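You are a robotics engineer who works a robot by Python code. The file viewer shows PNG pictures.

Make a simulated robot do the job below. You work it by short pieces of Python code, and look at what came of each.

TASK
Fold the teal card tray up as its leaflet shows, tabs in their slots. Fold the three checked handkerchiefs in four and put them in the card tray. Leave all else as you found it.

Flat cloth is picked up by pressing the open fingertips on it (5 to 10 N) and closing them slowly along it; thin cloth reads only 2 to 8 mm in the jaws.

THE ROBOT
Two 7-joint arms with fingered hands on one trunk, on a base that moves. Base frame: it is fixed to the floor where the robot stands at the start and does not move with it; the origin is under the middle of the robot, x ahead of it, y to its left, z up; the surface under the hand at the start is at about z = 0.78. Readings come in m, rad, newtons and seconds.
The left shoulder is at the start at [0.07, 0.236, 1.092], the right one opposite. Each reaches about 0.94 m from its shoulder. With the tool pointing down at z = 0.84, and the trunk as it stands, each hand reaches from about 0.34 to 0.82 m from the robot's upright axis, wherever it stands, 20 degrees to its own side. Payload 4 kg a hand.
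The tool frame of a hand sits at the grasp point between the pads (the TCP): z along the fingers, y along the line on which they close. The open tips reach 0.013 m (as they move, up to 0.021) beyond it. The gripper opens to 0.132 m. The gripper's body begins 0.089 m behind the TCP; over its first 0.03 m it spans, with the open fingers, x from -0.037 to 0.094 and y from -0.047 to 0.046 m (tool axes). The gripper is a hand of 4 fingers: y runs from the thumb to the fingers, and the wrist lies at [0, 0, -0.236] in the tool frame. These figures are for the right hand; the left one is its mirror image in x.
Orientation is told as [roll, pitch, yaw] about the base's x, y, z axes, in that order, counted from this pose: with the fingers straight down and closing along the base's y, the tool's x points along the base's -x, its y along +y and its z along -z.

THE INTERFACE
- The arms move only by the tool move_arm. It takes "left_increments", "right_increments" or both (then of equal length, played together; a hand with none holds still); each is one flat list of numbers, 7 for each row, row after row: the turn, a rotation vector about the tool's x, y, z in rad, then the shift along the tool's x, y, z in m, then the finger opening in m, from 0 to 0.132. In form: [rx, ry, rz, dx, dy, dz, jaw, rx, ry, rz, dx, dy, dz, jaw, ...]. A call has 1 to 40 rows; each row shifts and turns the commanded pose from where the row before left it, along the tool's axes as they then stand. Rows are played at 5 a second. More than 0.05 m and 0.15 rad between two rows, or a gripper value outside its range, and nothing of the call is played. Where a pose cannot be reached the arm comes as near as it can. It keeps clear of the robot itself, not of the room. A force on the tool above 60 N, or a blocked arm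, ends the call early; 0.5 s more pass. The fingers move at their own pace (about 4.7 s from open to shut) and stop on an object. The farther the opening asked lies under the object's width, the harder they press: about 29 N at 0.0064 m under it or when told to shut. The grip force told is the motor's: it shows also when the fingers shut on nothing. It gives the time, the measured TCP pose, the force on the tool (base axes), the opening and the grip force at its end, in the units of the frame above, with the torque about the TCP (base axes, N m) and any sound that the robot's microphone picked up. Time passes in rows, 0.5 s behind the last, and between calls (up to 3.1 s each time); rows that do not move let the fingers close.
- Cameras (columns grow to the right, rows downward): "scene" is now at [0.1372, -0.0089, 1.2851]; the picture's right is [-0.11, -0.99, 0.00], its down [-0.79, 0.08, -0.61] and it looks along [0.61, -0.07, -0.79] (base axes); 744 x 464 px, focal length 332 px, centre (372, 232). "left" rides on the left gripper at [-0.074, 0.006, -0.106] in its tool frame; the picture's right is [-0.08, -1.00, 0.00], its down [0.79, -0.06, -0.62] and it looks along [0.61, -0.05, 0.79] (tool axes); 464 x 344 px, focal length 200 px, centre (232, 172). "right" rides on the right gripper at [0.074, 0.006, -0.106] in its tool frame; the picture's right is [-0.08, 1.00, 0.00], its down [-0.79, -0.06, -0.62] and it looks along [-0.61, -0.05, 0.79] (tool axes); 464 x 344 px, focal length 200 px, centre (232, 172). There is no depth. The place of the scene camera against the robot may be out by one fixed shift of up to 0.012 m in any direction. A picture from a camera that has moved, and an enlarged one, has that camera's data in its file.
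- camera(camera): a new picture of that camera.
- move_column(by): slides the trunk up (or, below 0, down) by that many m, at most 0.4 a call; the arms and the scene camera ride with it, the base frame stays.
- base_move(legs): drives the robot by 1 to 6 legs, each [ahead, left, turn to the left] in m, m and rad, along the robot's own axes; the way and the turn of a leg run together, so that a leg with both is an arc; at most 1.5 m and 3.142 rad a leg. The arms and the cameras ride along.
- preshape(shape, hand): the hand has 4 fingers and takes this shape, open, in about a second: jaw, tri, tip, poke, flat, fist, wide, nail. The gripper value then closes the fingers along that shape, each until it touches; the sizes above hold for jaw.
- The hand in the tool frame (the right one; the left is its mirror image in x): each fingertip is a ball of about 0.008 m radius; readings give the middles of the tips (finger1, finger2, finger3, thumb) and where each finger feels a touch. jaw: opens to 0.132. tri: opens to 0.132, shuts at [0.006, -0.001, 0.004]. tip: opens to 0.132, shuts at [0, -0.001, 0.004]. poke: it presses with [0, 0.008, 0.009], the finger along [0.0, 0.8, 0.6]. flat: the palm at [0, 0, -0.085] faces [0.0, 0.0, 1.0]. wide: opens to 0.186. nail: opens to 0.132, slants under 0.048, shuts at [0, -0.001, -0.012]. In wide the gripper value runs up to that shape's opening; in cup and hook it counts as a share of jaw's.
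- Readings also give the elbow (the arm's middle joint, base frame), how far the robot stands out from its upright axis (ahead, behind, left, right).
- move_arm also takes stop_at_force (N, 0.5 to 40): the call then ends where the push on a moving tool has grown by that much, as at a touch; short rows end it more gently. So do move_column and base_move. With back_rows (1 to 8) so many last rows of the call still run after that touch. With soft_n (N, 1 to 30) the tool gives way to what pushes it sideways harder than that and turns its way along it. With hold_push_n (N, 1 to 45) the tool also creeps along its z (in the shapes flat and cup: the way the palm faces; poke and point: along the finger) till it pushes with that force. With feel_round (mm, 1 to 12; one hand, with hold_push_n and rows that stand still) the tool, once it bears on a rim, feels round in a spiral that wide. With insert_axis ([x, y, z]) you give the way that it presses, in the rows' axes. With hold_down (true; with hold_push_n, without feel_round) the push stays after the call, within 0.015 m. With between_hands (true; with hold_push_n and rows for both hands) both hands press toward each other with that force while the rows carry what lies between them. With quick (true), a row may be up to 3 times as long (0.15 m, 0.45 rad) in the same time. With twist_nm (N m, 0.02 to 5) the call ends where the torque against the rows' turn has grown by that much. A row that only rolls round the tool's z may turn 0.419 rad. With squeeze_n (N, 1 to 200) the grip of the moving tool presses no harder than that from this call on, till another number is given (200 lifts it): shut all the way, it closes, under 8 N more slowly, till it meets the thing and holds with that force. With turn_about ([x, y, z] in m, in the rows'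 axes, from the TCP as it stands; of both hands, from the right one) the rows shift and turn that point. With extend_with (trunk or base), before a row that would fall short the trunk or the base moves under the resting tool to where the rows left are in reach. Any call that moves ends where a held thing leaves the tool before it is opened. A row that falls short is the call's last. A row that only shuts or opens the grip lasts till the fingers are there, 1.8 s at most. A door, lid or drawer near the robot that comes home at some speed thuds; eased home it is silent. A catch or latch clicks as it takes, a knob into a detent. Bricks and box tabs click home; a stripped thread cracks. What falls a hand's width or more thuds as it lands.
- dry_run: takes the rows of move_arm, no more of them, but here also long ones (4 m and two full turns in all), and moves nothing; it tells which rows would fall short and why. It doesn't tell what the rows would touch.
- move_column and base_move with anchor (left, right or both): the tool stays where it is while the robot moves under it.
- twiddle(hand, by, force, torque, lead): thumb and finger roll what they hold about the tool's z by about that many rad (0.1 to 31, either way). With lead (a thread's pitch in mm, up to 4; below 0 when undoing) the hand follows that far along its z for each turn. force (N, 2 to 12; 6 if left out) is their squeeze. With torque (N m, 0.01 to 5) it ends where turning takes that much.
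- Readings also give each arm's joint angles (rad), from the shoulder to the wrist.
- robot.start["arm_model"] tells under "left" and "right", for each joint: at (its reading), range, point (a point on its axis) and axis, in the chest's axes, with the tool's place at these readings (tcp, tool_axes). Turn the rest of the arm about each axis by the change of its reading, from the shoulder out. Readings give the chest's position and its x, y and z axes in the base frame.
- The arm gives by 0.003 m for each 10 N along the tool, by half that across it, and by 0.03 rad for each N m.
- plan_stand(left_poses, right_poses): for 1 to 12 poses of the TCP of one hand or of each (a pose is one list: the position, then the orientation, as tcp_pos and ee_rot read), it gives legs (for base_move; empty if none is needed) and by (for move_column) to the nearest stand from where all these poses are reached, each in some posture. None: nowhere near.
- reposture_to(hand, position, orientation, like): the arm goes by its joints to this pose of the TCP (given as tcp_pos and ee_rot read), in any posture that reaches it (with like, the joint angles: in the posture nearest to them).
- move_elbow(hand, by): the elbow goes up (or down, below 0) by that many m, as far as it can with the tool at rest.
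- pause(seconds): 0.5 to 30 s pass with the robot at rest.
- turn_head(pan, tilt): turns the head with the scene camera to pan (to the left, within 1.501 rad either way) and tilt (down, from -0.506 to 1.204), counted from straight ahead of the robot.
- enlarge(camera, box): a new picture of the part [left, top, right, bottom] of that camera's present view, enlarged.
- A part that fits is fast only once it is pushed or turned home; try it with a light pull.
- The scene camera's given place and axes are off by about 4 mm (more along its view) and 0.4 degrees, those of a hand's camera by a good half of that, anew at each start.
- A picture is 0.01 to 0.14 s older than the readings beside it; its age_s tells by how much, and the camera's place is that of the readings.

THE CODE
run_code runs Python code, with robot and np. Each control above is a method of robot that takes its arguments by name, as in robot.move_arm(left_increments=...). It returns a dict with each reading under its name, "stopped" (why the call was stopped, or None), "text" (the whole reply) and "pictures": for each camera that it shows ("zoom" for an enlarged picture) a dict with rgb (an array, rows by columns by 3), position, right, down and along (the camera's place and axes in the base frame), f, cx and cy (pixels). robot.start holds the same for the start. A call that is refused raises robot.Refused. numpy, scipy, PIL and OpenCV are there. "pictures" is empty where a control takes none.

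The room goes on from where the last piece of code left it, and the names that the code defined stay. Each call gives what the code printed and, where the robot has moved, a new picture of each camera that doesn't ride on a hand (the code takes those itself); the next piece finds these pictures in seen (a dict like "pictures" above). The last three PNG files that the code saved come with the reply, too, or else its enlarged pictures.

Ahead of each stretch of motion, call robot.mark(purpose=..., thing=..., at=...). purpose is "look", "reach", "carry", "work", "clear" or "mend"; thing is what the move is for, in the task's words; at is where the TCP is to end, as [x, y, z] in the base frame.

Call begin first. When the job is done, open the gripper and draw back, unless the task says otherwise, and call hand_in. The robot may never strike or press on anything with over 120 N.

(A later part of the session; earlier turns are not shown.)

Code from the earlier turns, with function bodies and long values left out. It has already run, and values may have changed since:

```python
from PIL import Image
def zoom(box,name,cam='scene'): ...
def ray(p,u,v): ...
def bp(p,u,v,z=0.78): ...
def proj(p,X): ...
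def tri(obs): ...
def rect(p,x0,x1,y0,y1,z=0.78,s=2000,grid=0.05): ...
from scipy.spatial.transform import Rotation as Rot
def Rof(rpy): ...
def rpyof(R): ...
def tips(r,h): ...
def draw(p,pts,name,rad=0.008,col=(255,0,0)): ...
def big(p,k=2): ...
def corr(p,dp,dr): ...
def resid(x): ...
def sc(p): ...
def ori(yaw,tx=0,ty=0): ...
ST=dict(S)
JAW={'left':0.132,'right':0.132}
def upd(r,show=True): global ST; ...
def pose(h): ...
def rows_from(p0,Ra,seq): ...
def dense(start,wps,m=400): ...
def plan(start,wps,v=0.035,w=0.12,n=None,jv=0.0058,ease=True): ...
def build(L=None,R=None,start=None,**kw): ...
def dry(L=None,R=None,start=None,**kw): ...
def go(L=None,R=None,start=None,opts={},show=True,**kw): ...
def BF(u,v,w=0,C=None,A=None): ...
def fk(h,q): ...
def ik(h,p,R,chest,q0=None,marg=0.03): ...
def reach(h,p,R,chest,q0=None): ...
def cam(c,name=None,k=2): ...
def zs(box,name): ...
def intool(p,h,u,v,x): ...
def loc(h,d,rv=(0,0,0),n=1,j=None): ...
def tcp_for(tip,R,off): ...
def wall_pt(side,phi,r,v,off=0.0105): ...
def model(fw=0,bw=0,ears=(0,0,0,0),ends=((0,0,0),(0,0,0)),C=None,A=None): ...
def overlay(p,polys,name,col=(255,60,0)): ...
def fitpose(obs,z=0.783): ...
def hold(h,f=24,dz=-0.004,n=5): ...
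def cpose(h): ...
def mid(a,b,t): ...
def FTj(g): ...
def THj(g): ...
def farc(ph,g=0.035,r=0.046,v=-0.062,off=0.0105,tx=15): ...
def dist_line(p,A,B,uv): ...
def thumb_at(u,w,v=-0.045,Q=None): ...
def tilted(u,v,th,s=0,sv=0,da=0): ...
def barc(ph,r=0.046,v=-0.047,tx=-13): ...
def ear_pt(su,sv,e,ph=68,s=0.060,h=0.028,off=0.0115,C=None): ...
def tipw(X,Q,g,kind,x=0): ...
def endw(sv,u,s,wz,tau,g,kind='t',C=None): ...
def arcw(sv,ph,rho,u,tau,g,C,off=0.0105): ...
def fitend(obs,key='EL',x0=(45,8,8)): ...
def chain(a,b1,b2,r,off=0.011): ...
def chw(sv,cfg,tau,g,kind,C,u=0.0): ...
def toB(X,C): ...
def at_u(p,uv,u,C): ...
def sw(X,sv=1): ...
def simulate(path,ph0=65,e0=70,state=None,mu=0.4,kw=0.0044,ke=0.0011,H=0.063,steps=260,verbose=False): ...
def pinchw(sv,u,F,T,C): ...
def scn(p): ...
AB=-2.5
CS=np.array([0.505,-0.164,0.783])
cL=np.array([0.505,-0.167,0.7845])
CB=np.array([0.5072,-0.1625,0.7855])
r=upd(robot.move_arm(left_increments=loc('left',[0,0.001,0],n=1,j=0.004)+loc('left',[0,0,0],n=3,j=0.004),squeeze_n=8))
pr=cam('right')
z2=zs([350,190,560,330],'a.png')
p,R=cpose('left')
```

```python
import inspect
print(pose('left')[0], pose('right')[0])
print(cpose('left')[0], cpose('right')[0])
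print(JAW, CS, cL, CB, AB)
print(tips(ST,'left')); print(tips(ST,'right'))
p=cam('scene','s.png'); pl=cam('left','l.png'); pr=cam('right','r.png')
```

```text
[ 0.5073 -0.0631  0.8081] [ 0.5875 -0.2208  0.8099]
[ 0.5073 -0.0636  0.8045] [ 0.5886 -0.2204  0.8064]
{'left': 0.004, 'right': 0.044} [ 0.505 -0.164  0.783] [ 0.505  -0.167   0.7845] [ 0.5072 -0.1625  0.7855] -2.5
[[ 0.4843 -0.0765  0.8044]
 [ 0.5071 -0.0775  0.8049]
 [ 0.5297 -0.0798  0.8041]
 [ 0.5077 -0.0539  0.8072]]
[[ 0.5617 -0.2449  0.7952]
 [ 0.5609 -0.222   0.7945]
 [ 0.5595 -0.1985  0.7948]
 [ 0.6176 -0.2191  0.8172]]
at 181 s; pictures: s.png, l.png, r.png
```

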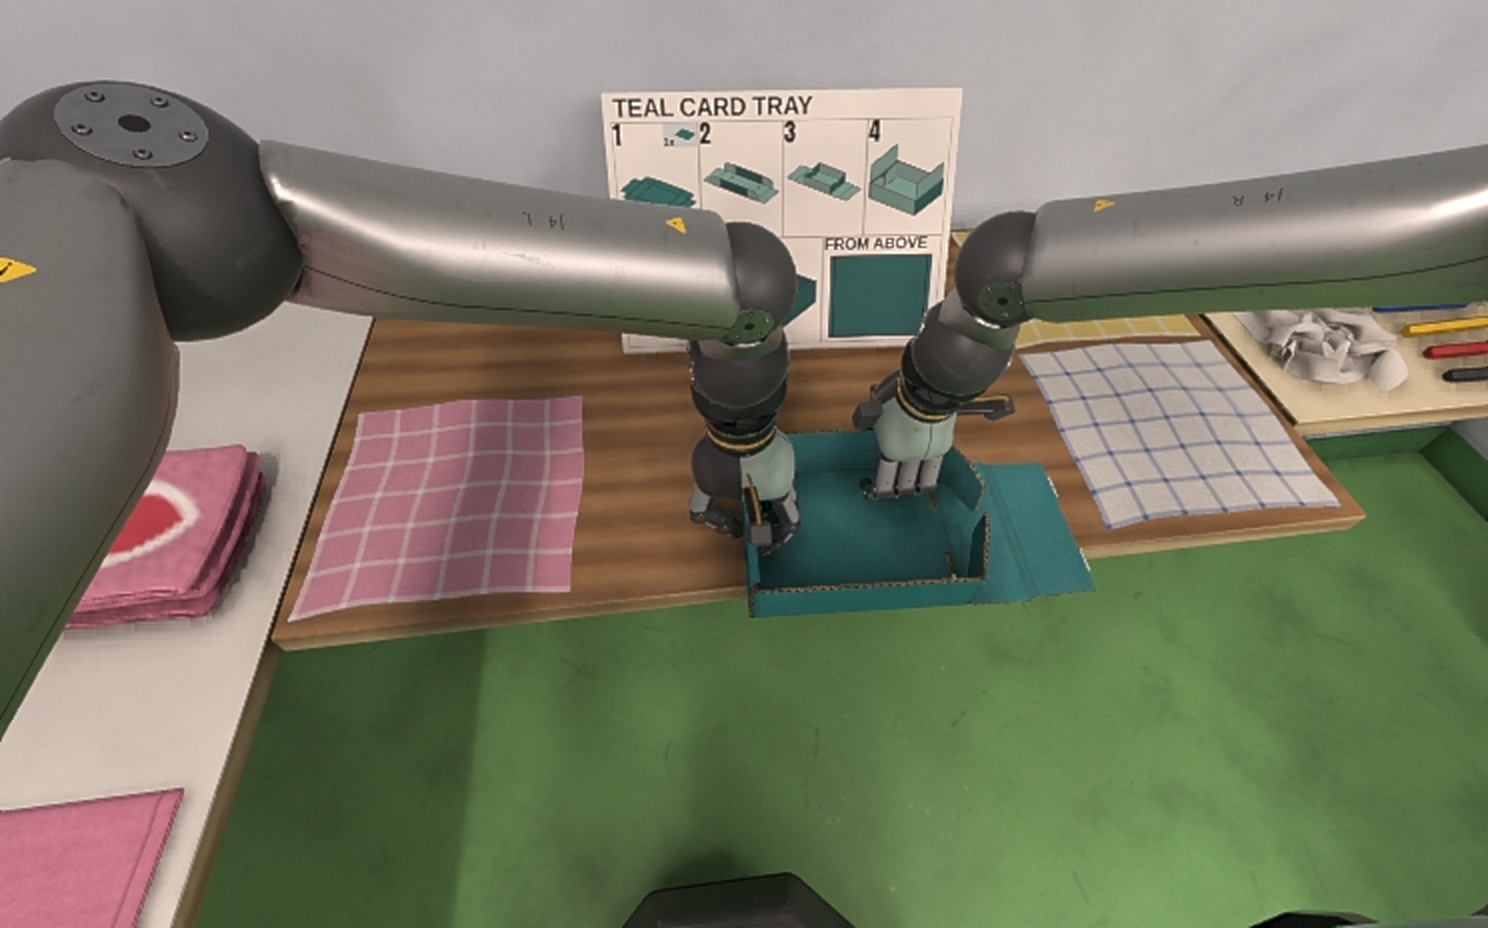

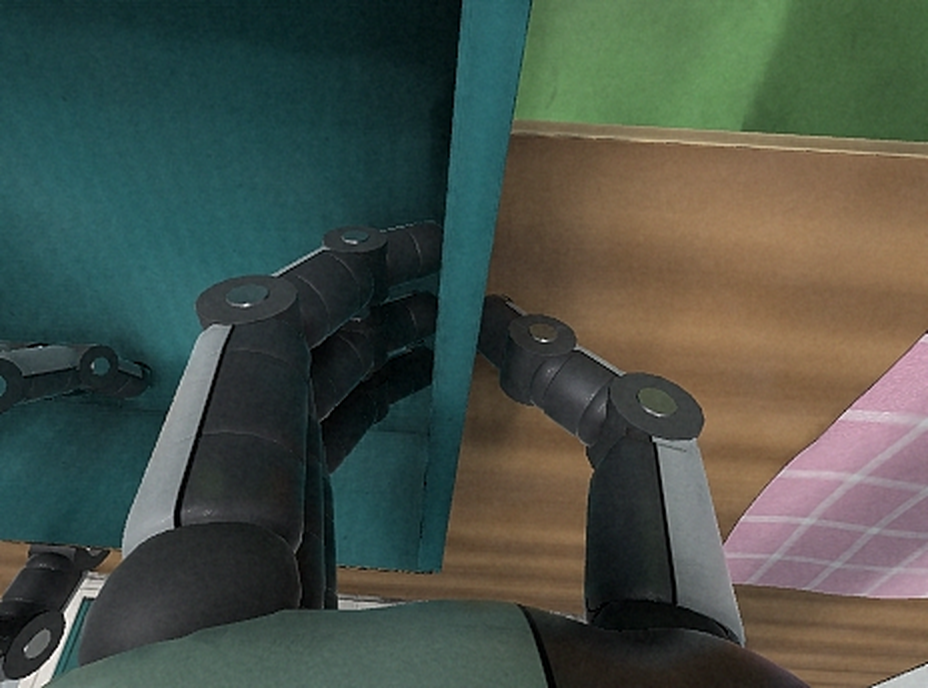

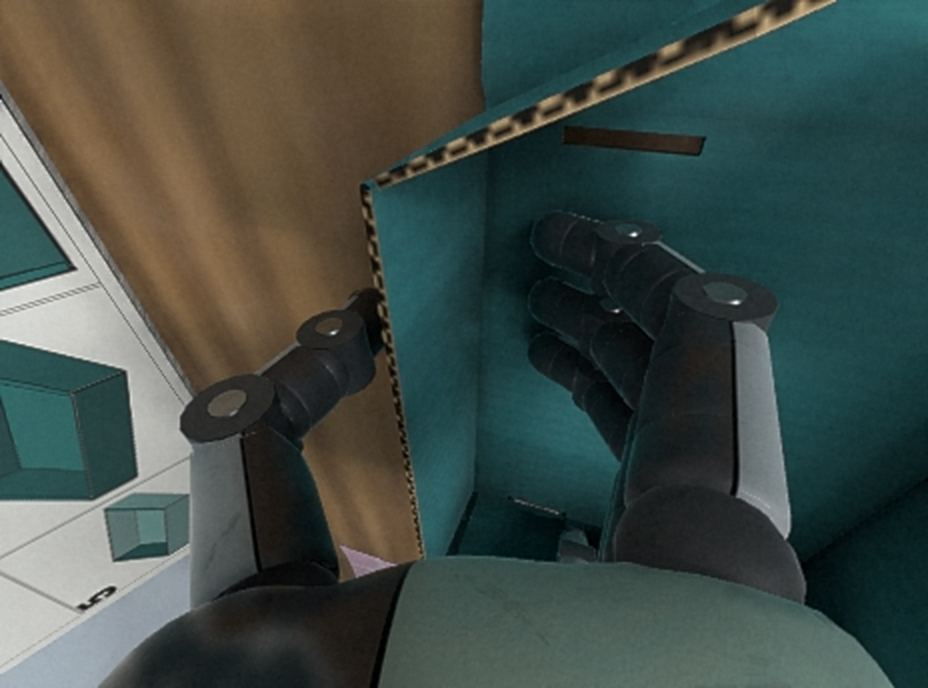

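```python
dC=np.array([-0.002,-0.0045,0])
CS=CS+dC; cL=cL+dC; CB=CB+dC
pL,RL=pose('left')[:2]; pLc,RLc=cpose('left')[:2]
tm=tips(ST,'left'); piv=(tm[1]+tm[3])/2
Q=Rot.from_rotvec(np.array([0,-np.radians(24),0])).as_matrix()@RLc
print(Q[:,2], RLc[:,2])
off=RL.T@(piv-pL)
p1=piv-Q@off+np.array([0,-0.0003,-0.001])
print(p1)
print(dry(L=[(p1,Q,0.004)],start={'left':(pLc,RLc,0.004),'right':(cpose('right')[0],cpose('right')[1],0.044)}))
```

```text
[ 0.4001 -0.0288 -0.916 ] [-0.0071 -0.0288 -0.9996]
[ 0.5065 -0.0634  0.8069]
6 rows: every row is in reach
left fingertips at the last pose, as now bent (base frame): [[0.486, -0.074, 0.795], [0.507, -0.076, 0.804], [0.528, -0.078, 0.813], [0.507, -0.053, 0.806]]
{'stopped': None, 'text': 'every row is in reach\nleft fingertips at the last pose, as now bent (base frame): [[0.486, -0.074, 0.795], [0.507, -0.076, 0.804], [0.528, -0.078, 0.813], [0.507, -0.053, 0.806]]', 'every row is in reach': '', 'left fingertips at the last pose, as now bent (base frame)': [[0.486, -0.074, 0.795], [0.507, -0.076, 0.804], [0.528, -0.078, 0.813], [0.507, -0.053, 0.806]], 'pictures': {}}
at 181 s; pictures: scene
```

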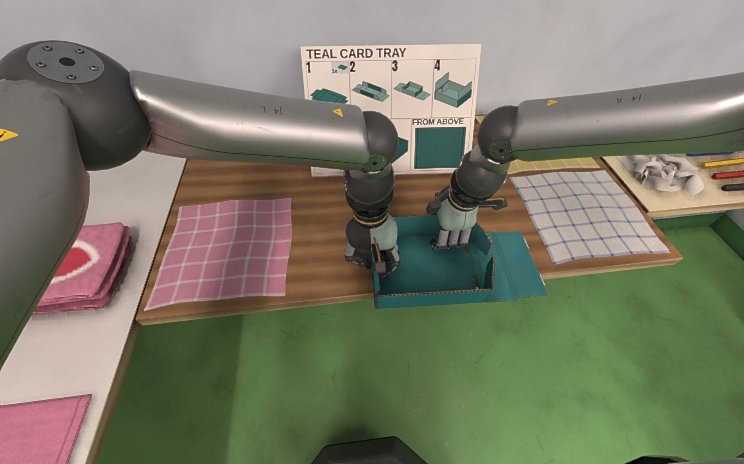

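```python
robot.mark(purpose='work',thing='teal card tray, left end wall',at=[float(x) for x in p1])
r=go(L=[(p1,Q,0.004)],start={'left':(pLc,RLc,0.004),'right':(cpose('right')[0],cpose('right')[1],0.044)})
print(tips(ST,'left'))
zoom([230,225,310,280],'a.png','right')
zs([340,200,560,320],'b.png')
```

```text
t=182.3 stop=None
 l p=[ 0.5062 -0.0629  0.8081] rpy=[  0.8  23.5 178.5] F=[-0.2, -0.2, 1.8] gap=0.0117 gf=7.8
 r p=[ 0.5874 -0.2208  0.8099] rpy=[-18.2  -1.9  92.5] F=[-2.5, -1.2, 7.1] gap=0.0435 gf=0.1
  | left_touch: [[-0.0243, 0.0082, 0.0062], [0.0005, 0.0068, 0.0047], [0.0225, 0.0077, 0.0052], [0.0001, -0.002, 0.0025]]
  | right_touch: [[0.0279, 0.0299, 0.0134], -, -, -]
  | left joints allow a turn about the tool's z of: [2.618, -1.396]
[[ 0.4867 -0.0748  0.7947]
 [ 0.5083 -0.0768  0.8037]
 [ 0.5285 -0.0789  0.8131]
 [ 0.5083 -0.0535  0.8061]]
at 182 s; pictures: scene, a.png, b.png
```

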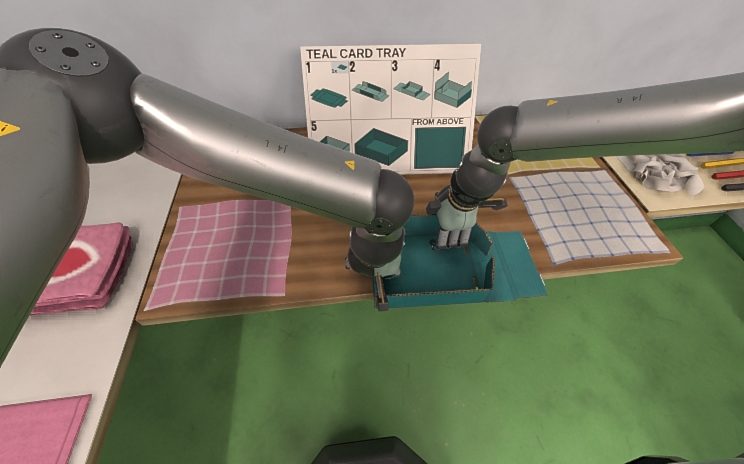

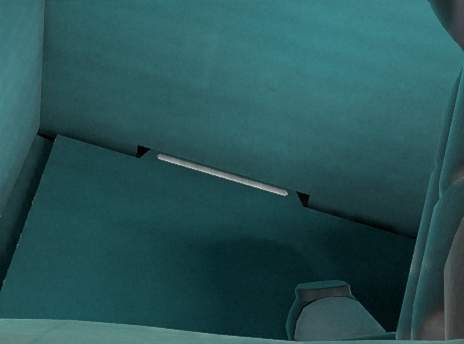

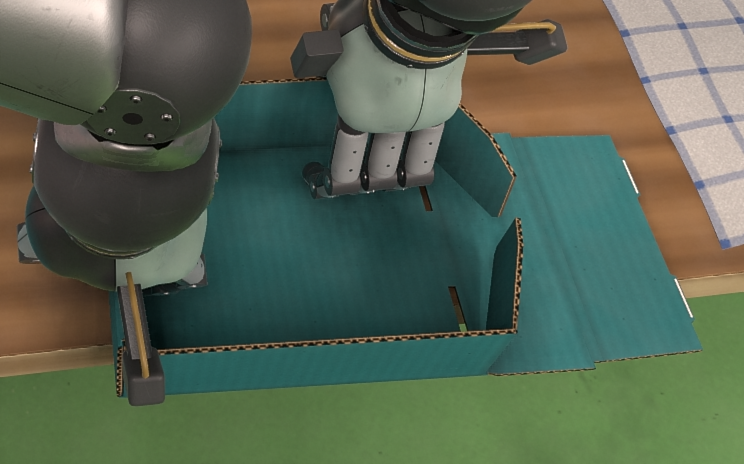

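```python
pRc,RRc=cpose('right')[:2]; pLc,RLc=cpose('left')[:2]
print(FTj(0.03),THj(0.03),FTj(0.0),THj(0.0))
def press_pose(u,s,w,Q,g,C):
    X=BF(u,0.107+s,w,C)
    return tipw(X,Q,g,'f')
for name,Q,g in [('a',ori(-2.5,-2,30),0.03),('a2',ori(-2.5,-2,38),0.03),('a3',ori(-2.5,-2,22),0.03),('b',ori(177.5,0,0),0.004)]:
    e=press_pose(0.058,-0.004,0.075,Q,g,CB)
    print(name,e[0] if isinstance(e,tuple) else e)
    pe=e[0] if isinstance(e,tuple) else e
    up=(pRc+np.array([0,0,0.085]),RRc,0.044)
    ab=(pe+np.array([0,-0.005,0.025]),Q,g)
    d=dry(R=[up,ab,(pe,Q,g),(pe-np.array([0,0,0.012]),Q,g)],start={'left':(pLc,RLc,0.004),'right':(pRc,RRc,0.044)})
```

```text
[0.    0.023 0.005] [ 0.    -0.024  0.004] [0.    0.008 0.005] [ 0.    -0.009  0.004]
a [ 0.5666 -0.089   0.8534]
21 rows: every row is in reach
right fingertips at the last pose, as now bent (base frame): [[0.545, -0.059, 0.853], [0.568, -0.059, 0.851], [0.591, -0.06, 0.85], [0.565, -0.114, 0.823]]
a2 [ 0.5665 -0.0878  0.8503]
22 rows: every row is in reach
right fingertips at the last pose, as now bent (base frame): [[0.545, -0.06, 0.854], [0.568, -0.06, 0.852], [0.591, -0.06, 0.851], [0.565, -0.11, 0.817]]
a3 [ 0.5667 -0.0898  0.8566]
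21 rows: every row is in reach
right fingertips at the last pose, as now bent (base frame): [[0.545, -0.059, 0.852], [0.568, -0.059, 0.85], [0.591, -0.06, 0.849], [0.565, -0.117, 0.83]]
b [ 0.5681 -0.0566  0.8655]
19 rows: every row is in reach
right fingertips at the last pose, as now bent (base frame): [[0.59, -0.087, 0.848], [0.567, -0.086, 0.847], [0.544, -0.085, 0.847], [0.569, -0.025, 0.85]]
at 182 s; pictures: scene
```

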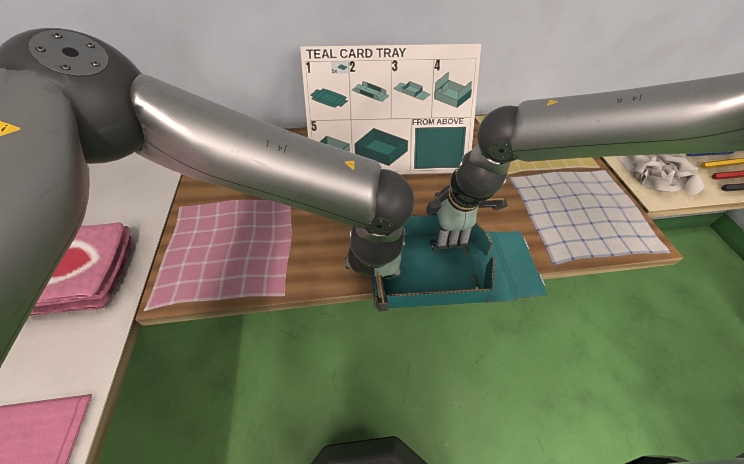

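```python
Qp=ori(-2.5,-1,30); g=0.03
pe=press_pose(0.058,-0.005,0.075,Qp,g,CB)
pe=pe[0] if isinstance(pe,tuple) else pe
up=(pRc+np.array([0,0.005,0.08]),RRc,0.044)
ab=(pe+np.array([0,-0.002,0.018]),Qp,g)
m=((up[0]+ab[0])/2+np.array([0.01,-0.01,0.015]),mid(up,ab,0.55)[1],g)
robot.mark(purpose='reach',thing='teal card tray, top of left end wall',at=[float(x) for x in ab[0]])
r=go(R=[up,m,ab],start={'left':(pLc,RLc,0.004),'right':(pRc,RRc,0.044)})
print(tips(ST,'right'))
pr=cam('right','r.png'); pl=cam('left','l.png')
zs([320,190,520,320],'b.png')
```

```text
Traceback (most recent call last):
  File "code96", line 6, in <module>
    m=((up[0]+ab[0])/2+np.array([0.01,-0.01,0.015]),mid(up,ab,0.55)[1],g)
                                                    ~~~^^^^^^^^^^^^
  File "code28", line 14, in mid
    def mid(a,b,t): return a+(b-a)*t
                              ~^~
TypeError: unsupported operand type(s) for -: 'tuple' and 'tuple'
at 182 s; pictures: none, as the robot has not moved
```

```python
def slerp(A,B,t): return A@Rot.from_rotvec(t*Rot.from_matrix(A.T@B).as_rotvec()).as_matrix()
m=((up[0]+ab[0])/2+np.array([0.01,-0.01,0.015]),slerp(up[1],ab[1],0.55),g)
robot.mark(purpose='reach',thing='teal card tray, top of left end wall',at=[float(x) for x in ab[0]])
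r=go(R=[up,m,ab],start={'left':(pLc,RLc,0.004),'right':(pRc,RRc,0.044)})
print(tips(ST,'right'))
pr=cam('right','r.png'); pl=cam('left','l.png')
zs([320,190,520,320],'b.png')
```

```text
t=186.7 stop=None
 l p=[ 0.5065 -0.0634  0.8081] rpy=[  0.8  23.4 178.5] F=[0.0, 0.0, 3.2] gap=0.0108 gf=6.9
 r p=[ 0.5659 -0.0919  0.8716] rpy=[30.   2.2 -1.8] F=[-0.6, 0.0, -0.2] gap=0.0303 gf=0.0
  | left_touch: [[-0.0252, 0.0083, 0.0085], [-0.0005, 0.0082, 0.005], [0.0229, 0.0077, 0.0044], [0.0001, -0.0025, 0.0015]]
  | right joints allow a turn about the tool's z of: [2.094, -4.363]
[[ 0.544  -0.069   0.879 ]
 [ 0.5671 -0.0694  0.8792]
 [ 0.5901 -0.0702  0.8774]
 [ 0.5653 -0.1116  0.8576]]
at 187 s; pictures: scene, r.png, l.png, b.png
```

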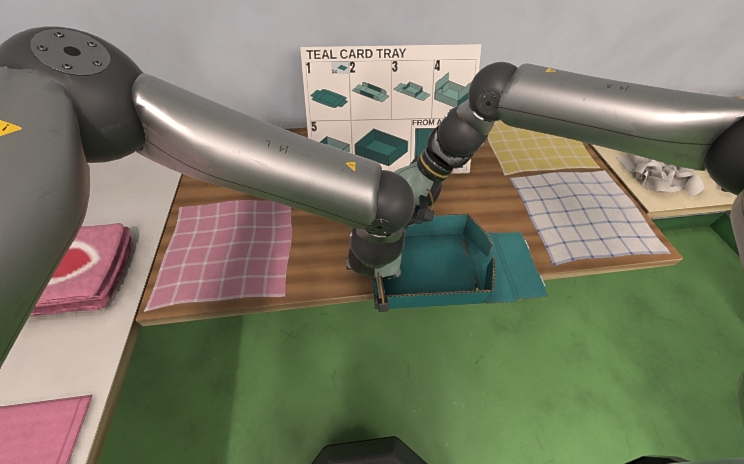

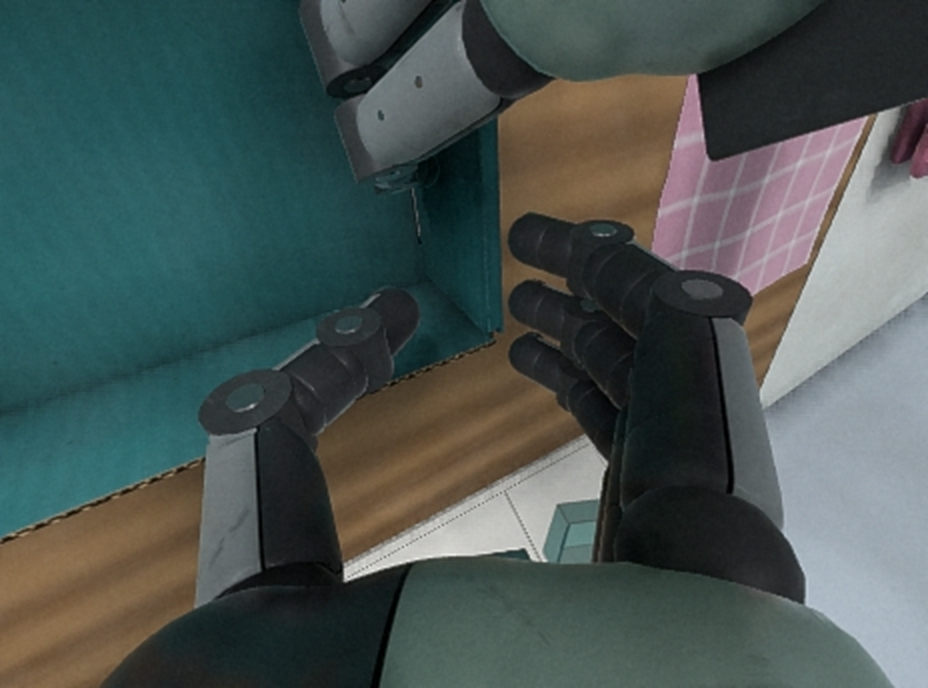

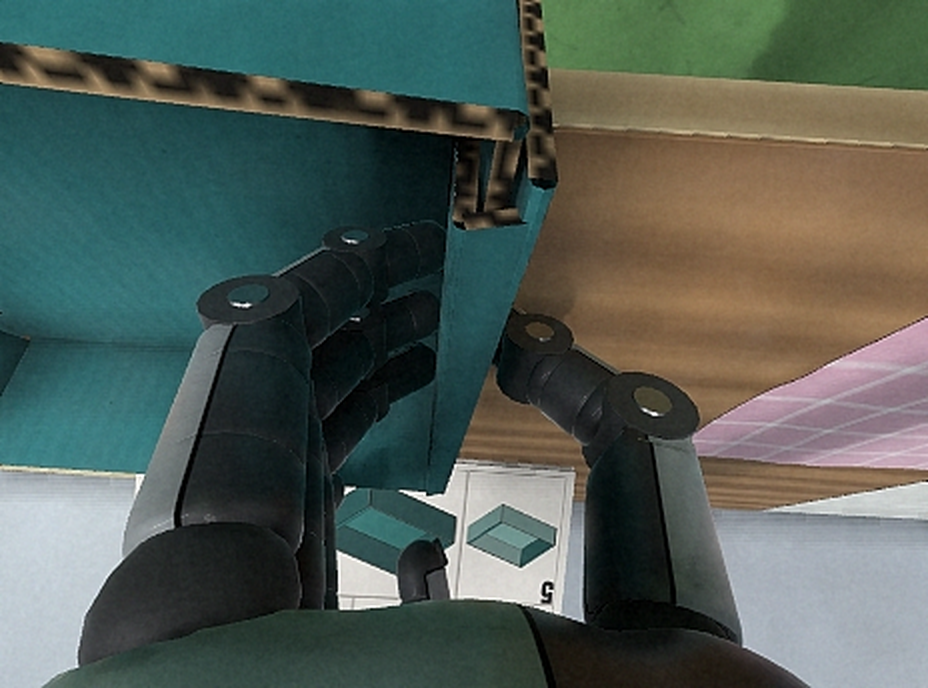

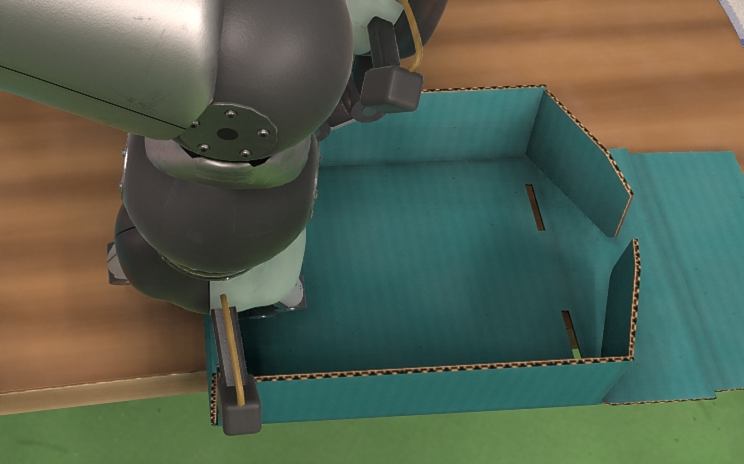

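```python
z1=zoom([200,30,310,130],'a.png','left')
z2=zoom([175,225,265,305],'b.png','left')
z3=zoom([190,85,300,195],'c.png','right')
```

```text
at 187 s; pictures: a.png, b.png, c.png
```

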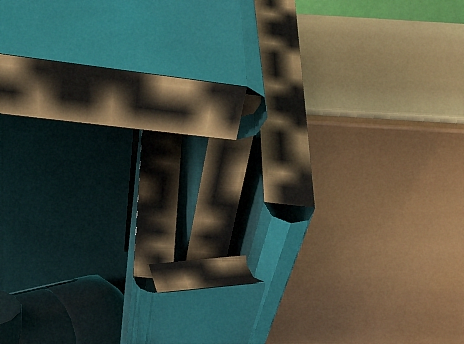

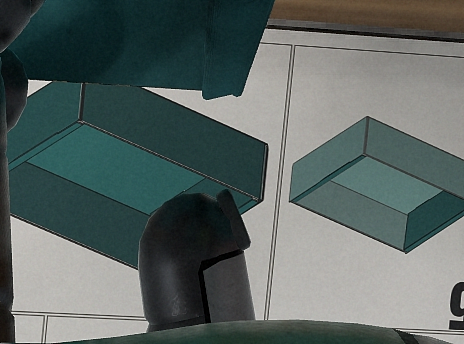

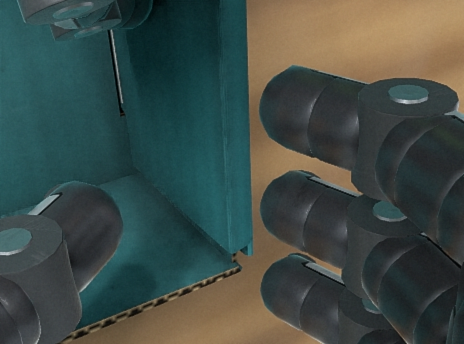

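```python
def ray(p,u,v):
    return np.array(p['position']), np.array(p['along'])+np.array(p['right'])*(u-p['cx'])/p['f']+np.array(p['down'])*(v-p['cy'])/p['f']
def at_x(p,u,v,x):
    o,d=ray(p,u,v); return o+d*(x-o[0])/d[0]
print(type(z2), z2.keys() if z2 else None)
for q in [(203,97),(222,98),(240,95)]: print('ridge back',at_x(z2,*q,0.503+0.0047+0.081))
print('tip',at_x(z2,190,242,0.542), at_x(z2,140,250,0.542), at_x(z2,190,192,0.542))
for q in [(136,285),(160,292),(262,281),(312,218),(265,210)]: print('ridge front',q,at_x(z1,*q,0.503+0.0047-0.081))
for q in [(227,250),(252,254)]: print('R ridge back',at_x(z3,*q,0.505+0.0047+0.081))
```

```text
<class 'dict'> dict_keys(['position', 'right', 'down', 'along', 'f', 'cx', 'cy', 'age_s', 'rgb'])
ridge back [ 0.5887 -0.077   0.85  ]
ridge back [ 0.5887 -0.0731  0.85  ]
ridge back [ 0.5887 -0.0693  0.8493]
tip [ 0.542  -0.0747  0.8765] [ 0.542  -0.0819  0.8779] [ 0.542  -0.0753  0.8699]
ridge front (136, 285) [ 0.4267 -0.0676  0.8463]
ridge front (160, 292) [ 0.4267 -0.0662  0.8467]
ridge front (262, 281) [ 0.4267 -0.0602  0.8454]
ridge front (312, 218) [ 0.4267 -0.0569  0.8397]
ridge front (265, 210) [ 0.4267 -0.0598  0.8392]
R ridge back [ 0.5907 -0.0716  0.8496]
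R ridge back [ 0.5907 -0.0675  0.8553]
at 187 s; pictures: none, as the robot has not moved
```

```python
pRc,RRc=cpose('right')[:2]
Qp=ori(-2.5,1.0,30)
a=(pRc+np.array([-0.001,0.0022,-0.014]),Qp,0.03)
b=(pRc+np.array([-0.001,0.0025,-0.038]),Qp,0.03)
robot.mark(purpose='work',thing='teal card tray, press left end wall tabs into their slots',at=[float(x) for x in (a[0]-np.array([0,0,0.007]))])
r=go(R=[a,b],start={'left':(cpose('left')[0],cpose('left')[1],0.004),'right':(pRc,RRc,0.03)},v=0.004,opts={'stop_at_force':30})
print(r['text'][:600])
print(tips(ST,'right'))
z1=zoom([200,30,310,130],'a.png','left')
z2=zoom([175,225,265,305],'b.png','left')
z3=zoom([170,65,300,195],'c.png','right')
```

```text
t=189.6 stop=None
 l p=[ 0.5063 -0.0629  0.8085] rpy=[  0.8  23.5 178.7] F=[2.9, 0.5, 3.1] gap=0.0107 gf=7.5
 r p=[ 0.5663 -0.088   0.8477] rpy=[31.8 -0.3 -2. ] F=[-5.2, -3.1, 27.2] gap=0.0325 gf=0.2
  | left_touch: [[-0.0259, 0.0105, 0.0122], [-0.0003, 0.0083, 0.0048], [0.0231, 0.0075, 0.0056], [-0.0005, -0.0018, 0.0019]]
  | right_touch: [[0.0228, 0.0217, 0.0101], [0.0001, 0.0228, 0.011], [-0.0223, 0.0222, 0.0121], -]
  | right joints allow a turn about the tool's z of: [2.094, -4.363]
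  | heard: click, click
time: 189.6
left_tcp_pos: [0.5063, -0.0629, 0.8085]
left_ee_rot: [0.014, 0.41, 3.119]
left_force: [2.9, 0.5, 3.1]
left_torque: [0.0, 0.12, 0.08]
left_finger_gap: 0.0107
left_finger_force: 7.5
left_shape: jaw
left_fingertips: [[-0.0226, 0.015, 0.0058], [0.0005, 0.0138, 0.0052], [0.0228, 0.0153, 0.0047], [-0.0001, -0.0095, 0.0014]]
left_touch: [[-0.0259, 0.0105, 0.0122], [-0.0003, 0.0083, 0.0048], [0.0231, 0.0075, 0.0056], [-0.0005, -0.0018, 0.0019]]
left_joint angles: [1.752, -0.063, -2.066, 1.747, -1.108, -0.312, 1.77]
left_elbow: [0.4119, 0.1861, 1.241]
right_tcp_pos: [0.5663, -0.088, 0.8477]
[[ 0.5448 -0.0637  0.8567]
 [ 0.5678 -0.0646  0.8568]
 [ 0.5899 -0.0657  0.8566]
 [ 0.5662 -0.1073  0.833 ]]
at 190 s; pictures: scene, a.png, b.png, c.png
```

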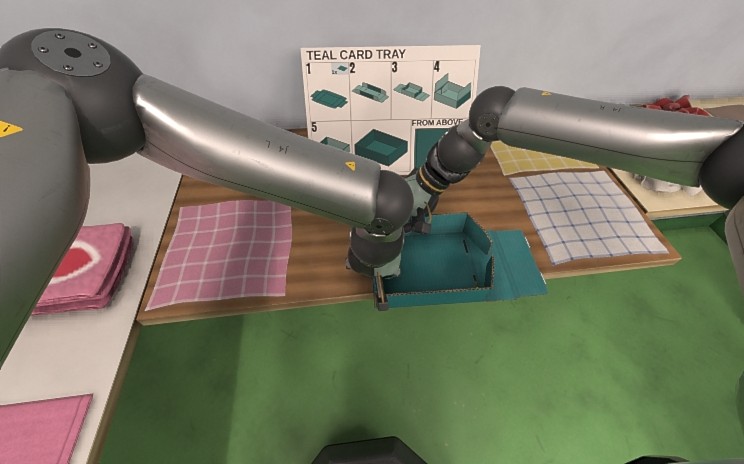

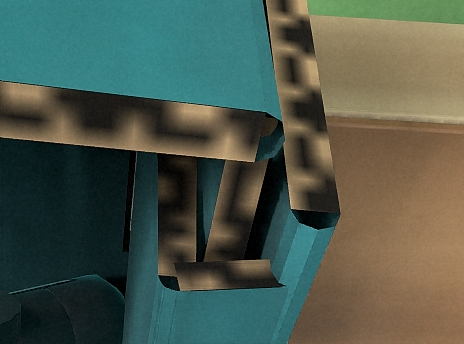

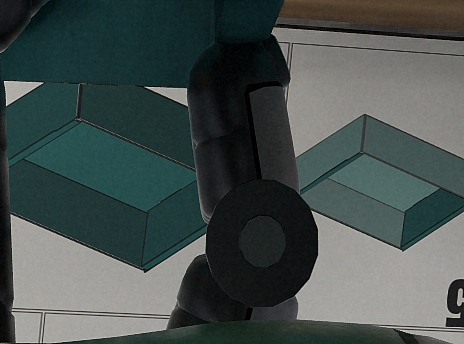

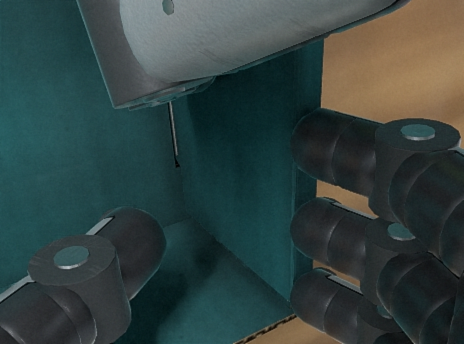

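```python
pRc,RRc=cpose('right')[:2]; pLc,RLc=cpose('left')[:2]
W1=(pose('right')[0]+np.array([0,-0.008,0.04]),ori(-2.5,0,31),0.035)
W2=endw(-1,-0.01,0.03,0.105,35,0.035,'t',CB)
W3=endw(-1,-0.068,0.15,0.035,40,0.035,'t',CB)
W4=endw(-1,-0.071,0.155,-0.014,40,0.035,'t',CB)
for W in (W2,W3,W4): print(W[0],W[1][:,2],W[1][:,1],W[2])
gL=0.046
QL=ori(177.5,0,1.5)
LT=BF(0.0,0.107+0.0135,0.0095+0.004,cL)
pLh=tipw(LT,QL,gL,'t'); pLh=pLh[0] if isinstance(pLh,tuple) else pLh
print(pLh, pLh+QL@FTj(gL), pLh+QL@THj(gL))
d=dry(R=[W1,W2,W3,W4],start={'left':(pLc,RLc,0.004),'right':(pRc,RRc,0.03)})
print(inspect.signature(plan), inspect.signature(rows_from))
```

```text
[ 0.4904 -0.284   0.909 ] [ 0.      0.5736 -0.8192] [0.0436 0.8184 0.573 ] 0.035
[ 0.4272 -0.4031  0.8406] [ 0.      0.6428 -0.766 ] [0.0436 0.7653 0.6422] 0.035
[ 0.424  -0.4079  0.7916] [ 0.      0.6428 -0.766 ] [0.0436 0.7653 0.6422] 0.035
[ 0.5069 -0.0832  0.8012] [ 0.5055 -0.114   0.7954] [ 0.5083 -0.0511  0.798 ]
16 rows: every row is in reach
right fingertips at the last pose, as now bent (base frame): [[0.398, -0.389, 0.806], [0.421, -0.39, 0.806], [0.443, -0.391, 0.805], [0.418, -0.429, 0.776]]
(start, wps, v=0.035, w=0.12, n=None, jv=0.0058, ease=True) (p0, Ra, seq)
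at 190 s; pictures: scene
```

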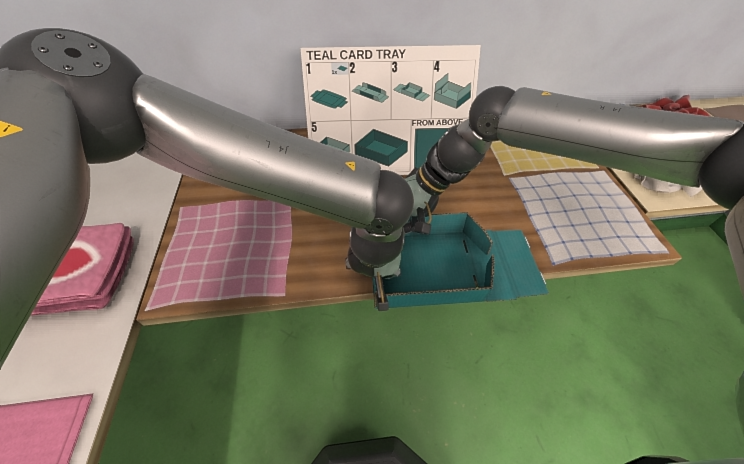

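```python
p=cam('scene')
im=rect(p,0.38,0.66,-0.48,-0.16,z=0.783,s=3000,grid=0.02)
print(type(im))
(im if isinstance(im,Image.Image) else Image.fromarray(im)).save('a.png')
s=plan((pRc,RRc,0.03),[W1,W2,W3,W4]); print(type(s),len(s),s[0])
for u in (-0.081,0.081): print(BF(u,-(0.107+0.130),0,CS))
```

```text
<class 'numpy.ndarray'>
<class 'list'> 16 (array([ 0.5673, -0.0851,  0.8485]), array([[-0.9994,  0.0321,  0.0153],
       [ 0.0354,  0.8567,  0.5146],
       [ 0.0034,  0.5148, -0.8573]]), np.float64(0.03091208089779894))
[ 0.4117 -0.4017  0.783 ]
[ 0.5736 -0.4088  0.783 ]
at 190 s; pictures: a.png
```

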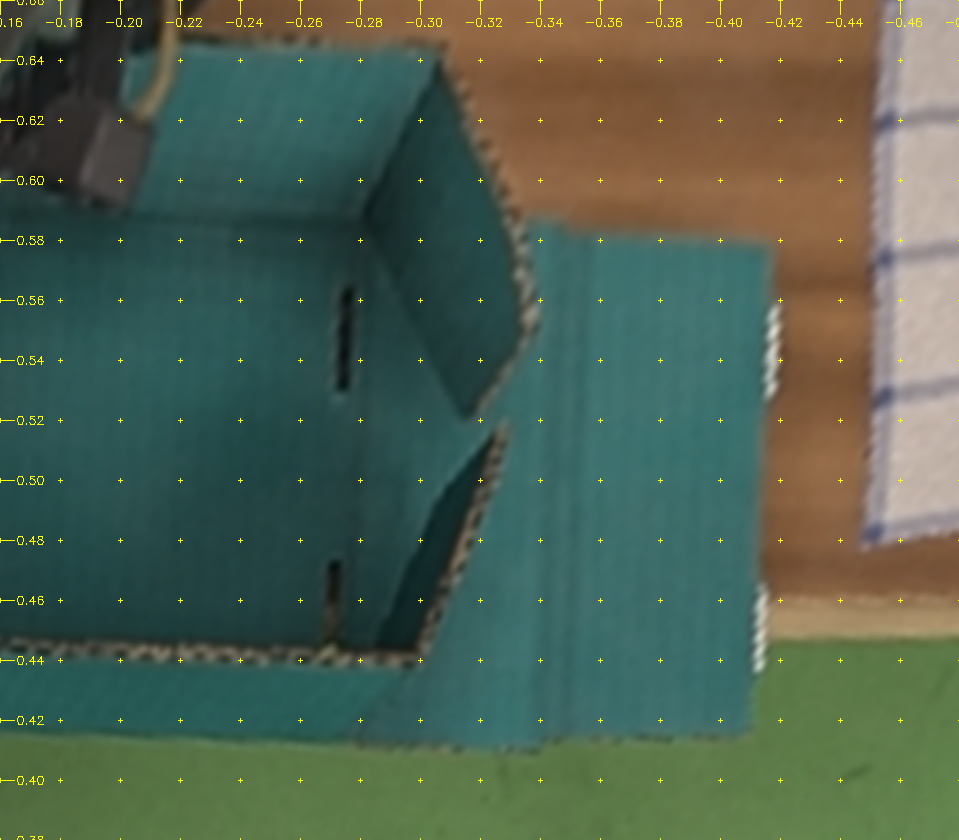

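```python
def play(sL=None,sR=None,st=None,opts={},show=True):
    n=max(len(sL or []),len(sR or []))
    kw={}
    for h,s in (('left',sL),('right',sR)):
        if s is None: continue
        s=list(s)+[s[-1]]*(n-len(s))
        rows=rows_from(st[h][0],st[h][1],s)
        kw[h+'_increments']=[float(x) for x in np.array(rows).ravel()]
        JAW[h]=float(s[-1][2])
    r=robot.move_arm(**kw,**opts); upd(r,show); return r
W3=endw(-1,-0.068,0.152,0.035,40,0.035,'t',CB)
W4=endw(-1,-0.071,0.159,-0.014,40,0.035,'t',CB)
st={'left':(pLc,RLc,0.004),'right':(pRc,RRc,0.03)}
sR=plan(st['right'],[W1,W2,W3,W4])
Lm=(mid(pLc,pLh,0.45)+np.array([0,0,0.004]),slerp(RLc,QL,0.3),0.034)
sL=[st['left']]*5+plan(st['left'],[Lm,(pLh,QL,gL)],n=11)
print(len(sR),len(sL))
rr=np.array(rows_from(pLc,RLc,sL)).reshape(-1,7); print(rr.round(4))
```

```text
16 16
[[ 0.      0.      0.      0.      0.      0.      0.004 ]
 [ 0.      0.      0.      0.      0.      0.      0.004 ]
 [ 0.      0.      0.      0.      0.      0.      0.004 ]
 [ 0.      0.      0.      0.      0.      0.      0.004 ]
 [ 0.      0.      0.      0.      0.      0.      0.004 ]
 [ 0.0006 -0.0069  0.0004  0.0001  0.0006 -0.0001  0.0057]
 [ 0.0013 -0.0148  0.0008  0.0002  0.0012 -0.0002  0.0093]
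 [ 0.0017 -0.0198  0.001   0.0002  0.0016 -0.0002  0.0141]
 [ 0.0017 -0.0198  0.001   0.0002  0.0015 -0.0001  0.0188]
 [ 0.0017 -0.0198  0.001   0.0001  0.0014 -0.0001  0.0236]
 [ 0.0017 -0.0198  0.001   0.0001  0.0013 -0.      0.0284]
 [ 0.0017 -0.0198  0.001   0.0001  0.0012 -0.      0.0332]
 [ 0.0074 -0.0856  0.0045  0.0001  0.0043  0.0007  0.0374]
 [ 0.0085 -0.0986  0.0052 -0.0002  0.0042  0.0023  0.0415]
 [ 0.0064 -0.0739  0.0039 -0.0001  0.0022  0.0028  0.0446]
 [ 0.003  -0.0345  0.0018 -0.      0.0007  0.0016  0.046 ]]
at 190 s; pictures: none, as the robot has not moved
```

```python
s0=(pLc+np.array([0,0,0.001]),RLc,0.016)
Lm=(mid(pLc,pLh,0.5)+np.array([0,0,0.004]),slerp(RLc,QL,0.3),0.036)
sL=[st['left']]*4+[(pLc,RLc,0.010),s0]+plan(s0,[Lm,(pLh,QL,gL)],n=10)
robot.mark(purpose='reach',thing='teal card tray, right end flap (left hand to hold the base)',at=[float(x) for x in W4[0]])
r=play(sL,sR,st,opts={'squeeze_n':200})
print(tips(ST,'left'),tips(ST,'right'))
p=cam('scene')
Image.fromarray(rect(p,0.38,0.66,-0.48,-0.03,z=0.783,s=2500,grid=0.02)).save('a.png')
pr=cam('right','r.png'); pl=cam('left','l.png')
```

```text
t=193.9 stop=None
 l p=[ 0.5069 -0.0824  0.8009] rpy=[ -1.5   0.  177.1] F=[-0.1, -0.6, 0.5] gap=0.0462 gf=0.1
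 r p=[ 0.4188 -0.4167  0.7933] rpy=[39.   1.7 -2.3] F=[-0.3, 0.1, 0.0] gap=0.0342 gf=0.0
  | left joints allow a turn about the tool's z of: [2.793, -1.745]
  | right joints allow a turn about the tool's z of: [2.793, -3.316]
[[ 0.4829 -0.112   0.7954]
 [ 0.5059 -0.1133  0.7953]
 [ 0.5286 -0.1144  0.7953]
 [ 0.5085 -0.0501  0.799 ]] [[ 0.3979 -0.3926  0.8044]
 [ 0.421  -0.3928  0.805 ]
 [ 0.4428 -0.3958  0.8042]
 [ 0.4174 -0.4352  0.7732]]
at 194 s; pictures: scene, a.png, r.png, l.png
```

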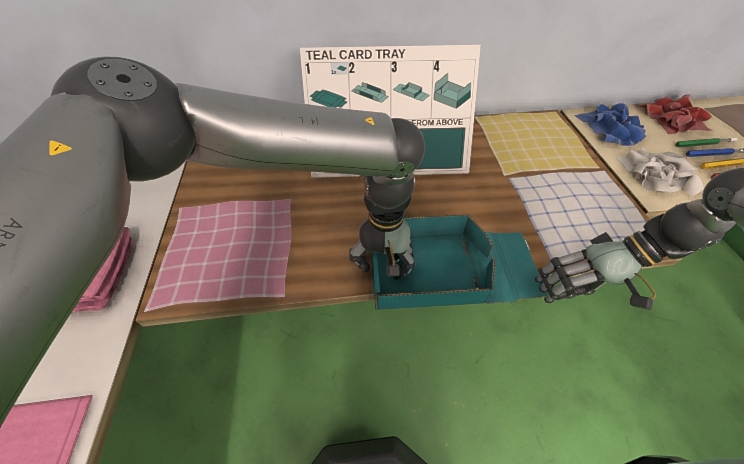

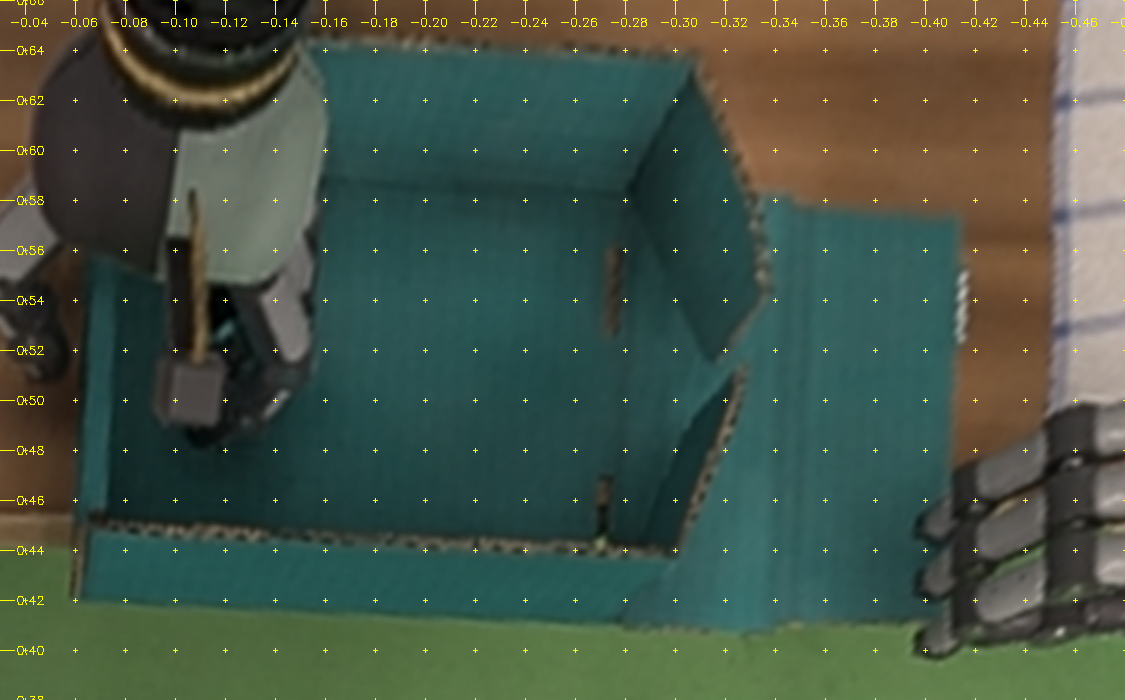

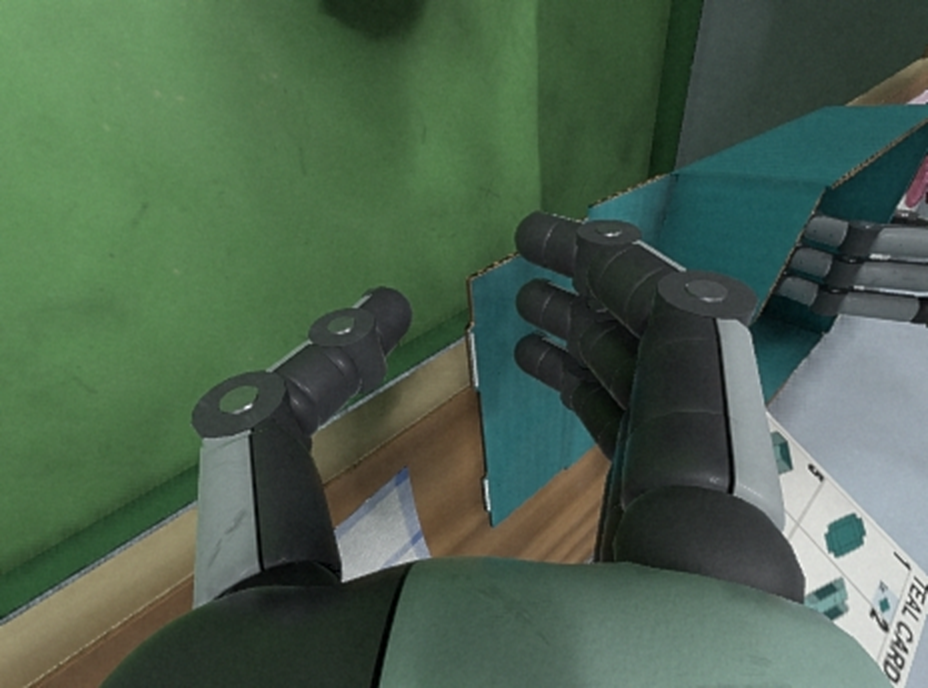

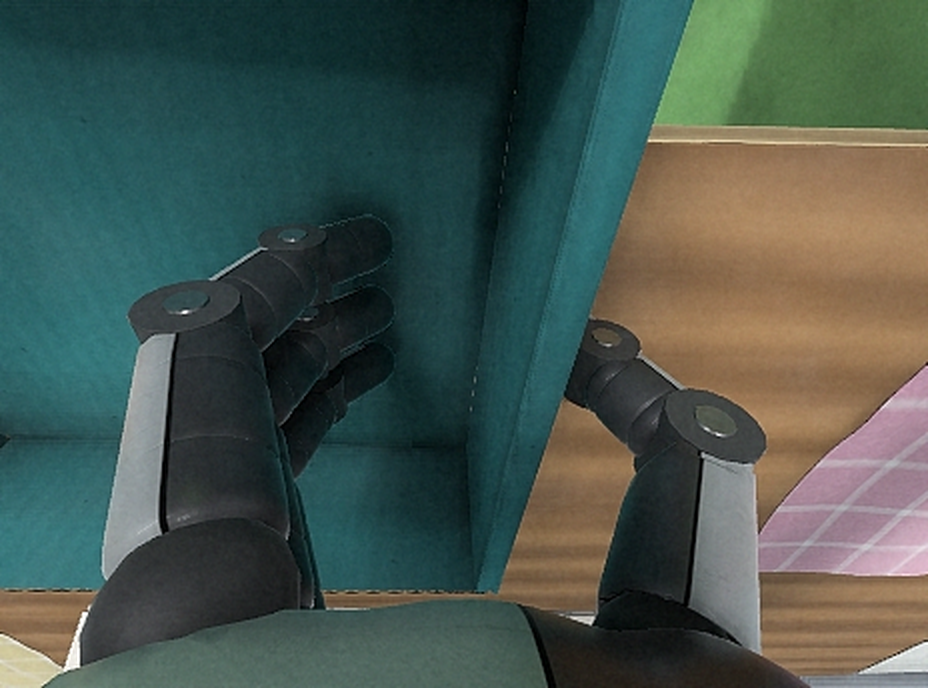

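```python
print(cpose('right')[0],pose('right')[0],cpose('left')[0],pose('left')[0])
for q in [(470,277),(492,525),(588,207),(678,174)]:
    print(q, bp(pr,q[0]/2,q[1]/2,0.7855))
for u,s in ((-0.081,0.130),(0.081,0.130),(-0.0875,0.063),(-0.0875,0)): print(BF(u,-(0.107+s),0,CB))
for q in [(467,446),(528,0)]: print('L inner foot',bp(pl,q[0]/2,q[1]/2,0.7845))
print(BF(0.086,0.0985,0,cL))
robot.mark(purpose='work',thing='teal card tray, hold the base down',at=[0.507,-0.083,0.798])
r=hold('left',f=22,dz=-0.004,n=4)
```

```text
[ 0.4188 -0.4167  0.7933] [ 0.4188 -0.4167  0.7933] [ 0.5069 -0.0824  0.8009] [ 0.5069 -0.0824  0.8009]
(470, 277) [ 0.3559 -0.4579  0.7855]
(492, 525) [ 0.3793 -0.4664  0.7855]
(588, 207) [ 0.3524 -0.4443  0.7855]
(678, 174) [ 0.3512 -0.4337  0.7855]
[ 0.4139 -0.4002  0.7855]
[ 0.5758 -0.4073  0.7855]
[ 0.4104 -0.333   0.7855]
[ 0.4131 -0.2701  0.7855]
L inner foot [ 0.4818 -0.1548  0.7845]
L inner foot [ 0.4289 -0.131   0.7845]
[ 0.5932 -0.0768  0.7845]
t=195.4 stop=None
 l p=[ 0.5071 -0.0828  0.7991] rpy=[ -0.1   0.2 177. ] F=[-3.7, 2.5, 24.6] gap=0.0449 gf=0.1
 r p=[ 0.4186 -0.4153  0.7943] rpy=[39.   1.6 -2.3] F=[-0.3, 0.2, -0.4] gap=0.0342 gf=0.0
  | left_touch: [[-0.0226, 0.0295, 0.0134], [-0.0008, 0.0303, 0.0138], [0.0235, 0.0302, 0.0138], -]
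  | left joints allow a turn about the tool's z of: [4.712, -1.745]
at 195 s; pictures: scene
```

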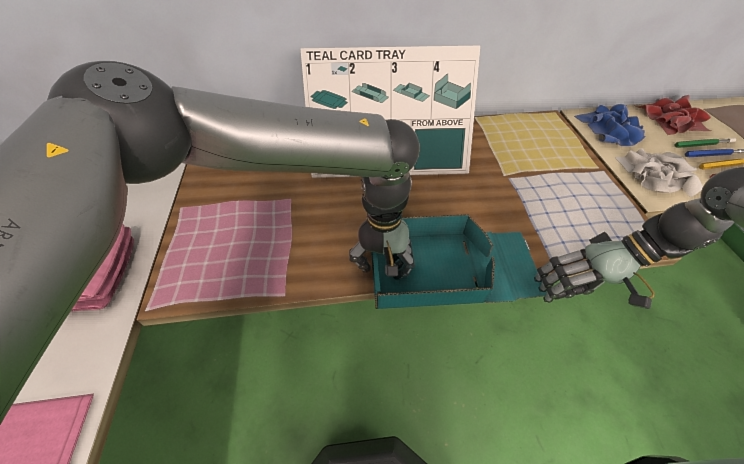

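```python
print(pr['f'],pr['cx'])
for q in [(470,277),(492,525),(588,207),(678,174)]:
    print(q, bp(pr,q[0],q[1],0.7855))
for q in [(467,446),(528,0)]: print('L inner foot',bp(pl,q[0],q[1],0.7845))
print(cpose('right')[0],pose('right')[0],cpose('left')[0],pose('left')[0])
```

```text
400.8 464.0
(470, 277) [ 0.4101 -0.4058  0.7855]
(492, 525) [ 0.5657 -0.4134  0.7855]
(588, 207) [ 0.4063 -0.3437  0.7855]
(678, 174) [ 0.4125 -0.2748  0.7855]
L inner foot [ 0.5919 -0.0793  0.7845]
L inner foot [ 0.4272 -0.0704  0.7845]
[ 0.4186 -0.4153  0.7943] [ 0.4186 -0.4153  0.7943] [ 0.5078 -0.0832  0.788 ] [ 0.5071 -0.0828  0.7991]
at 195 s; pictures: none, as the robot has not moved
```

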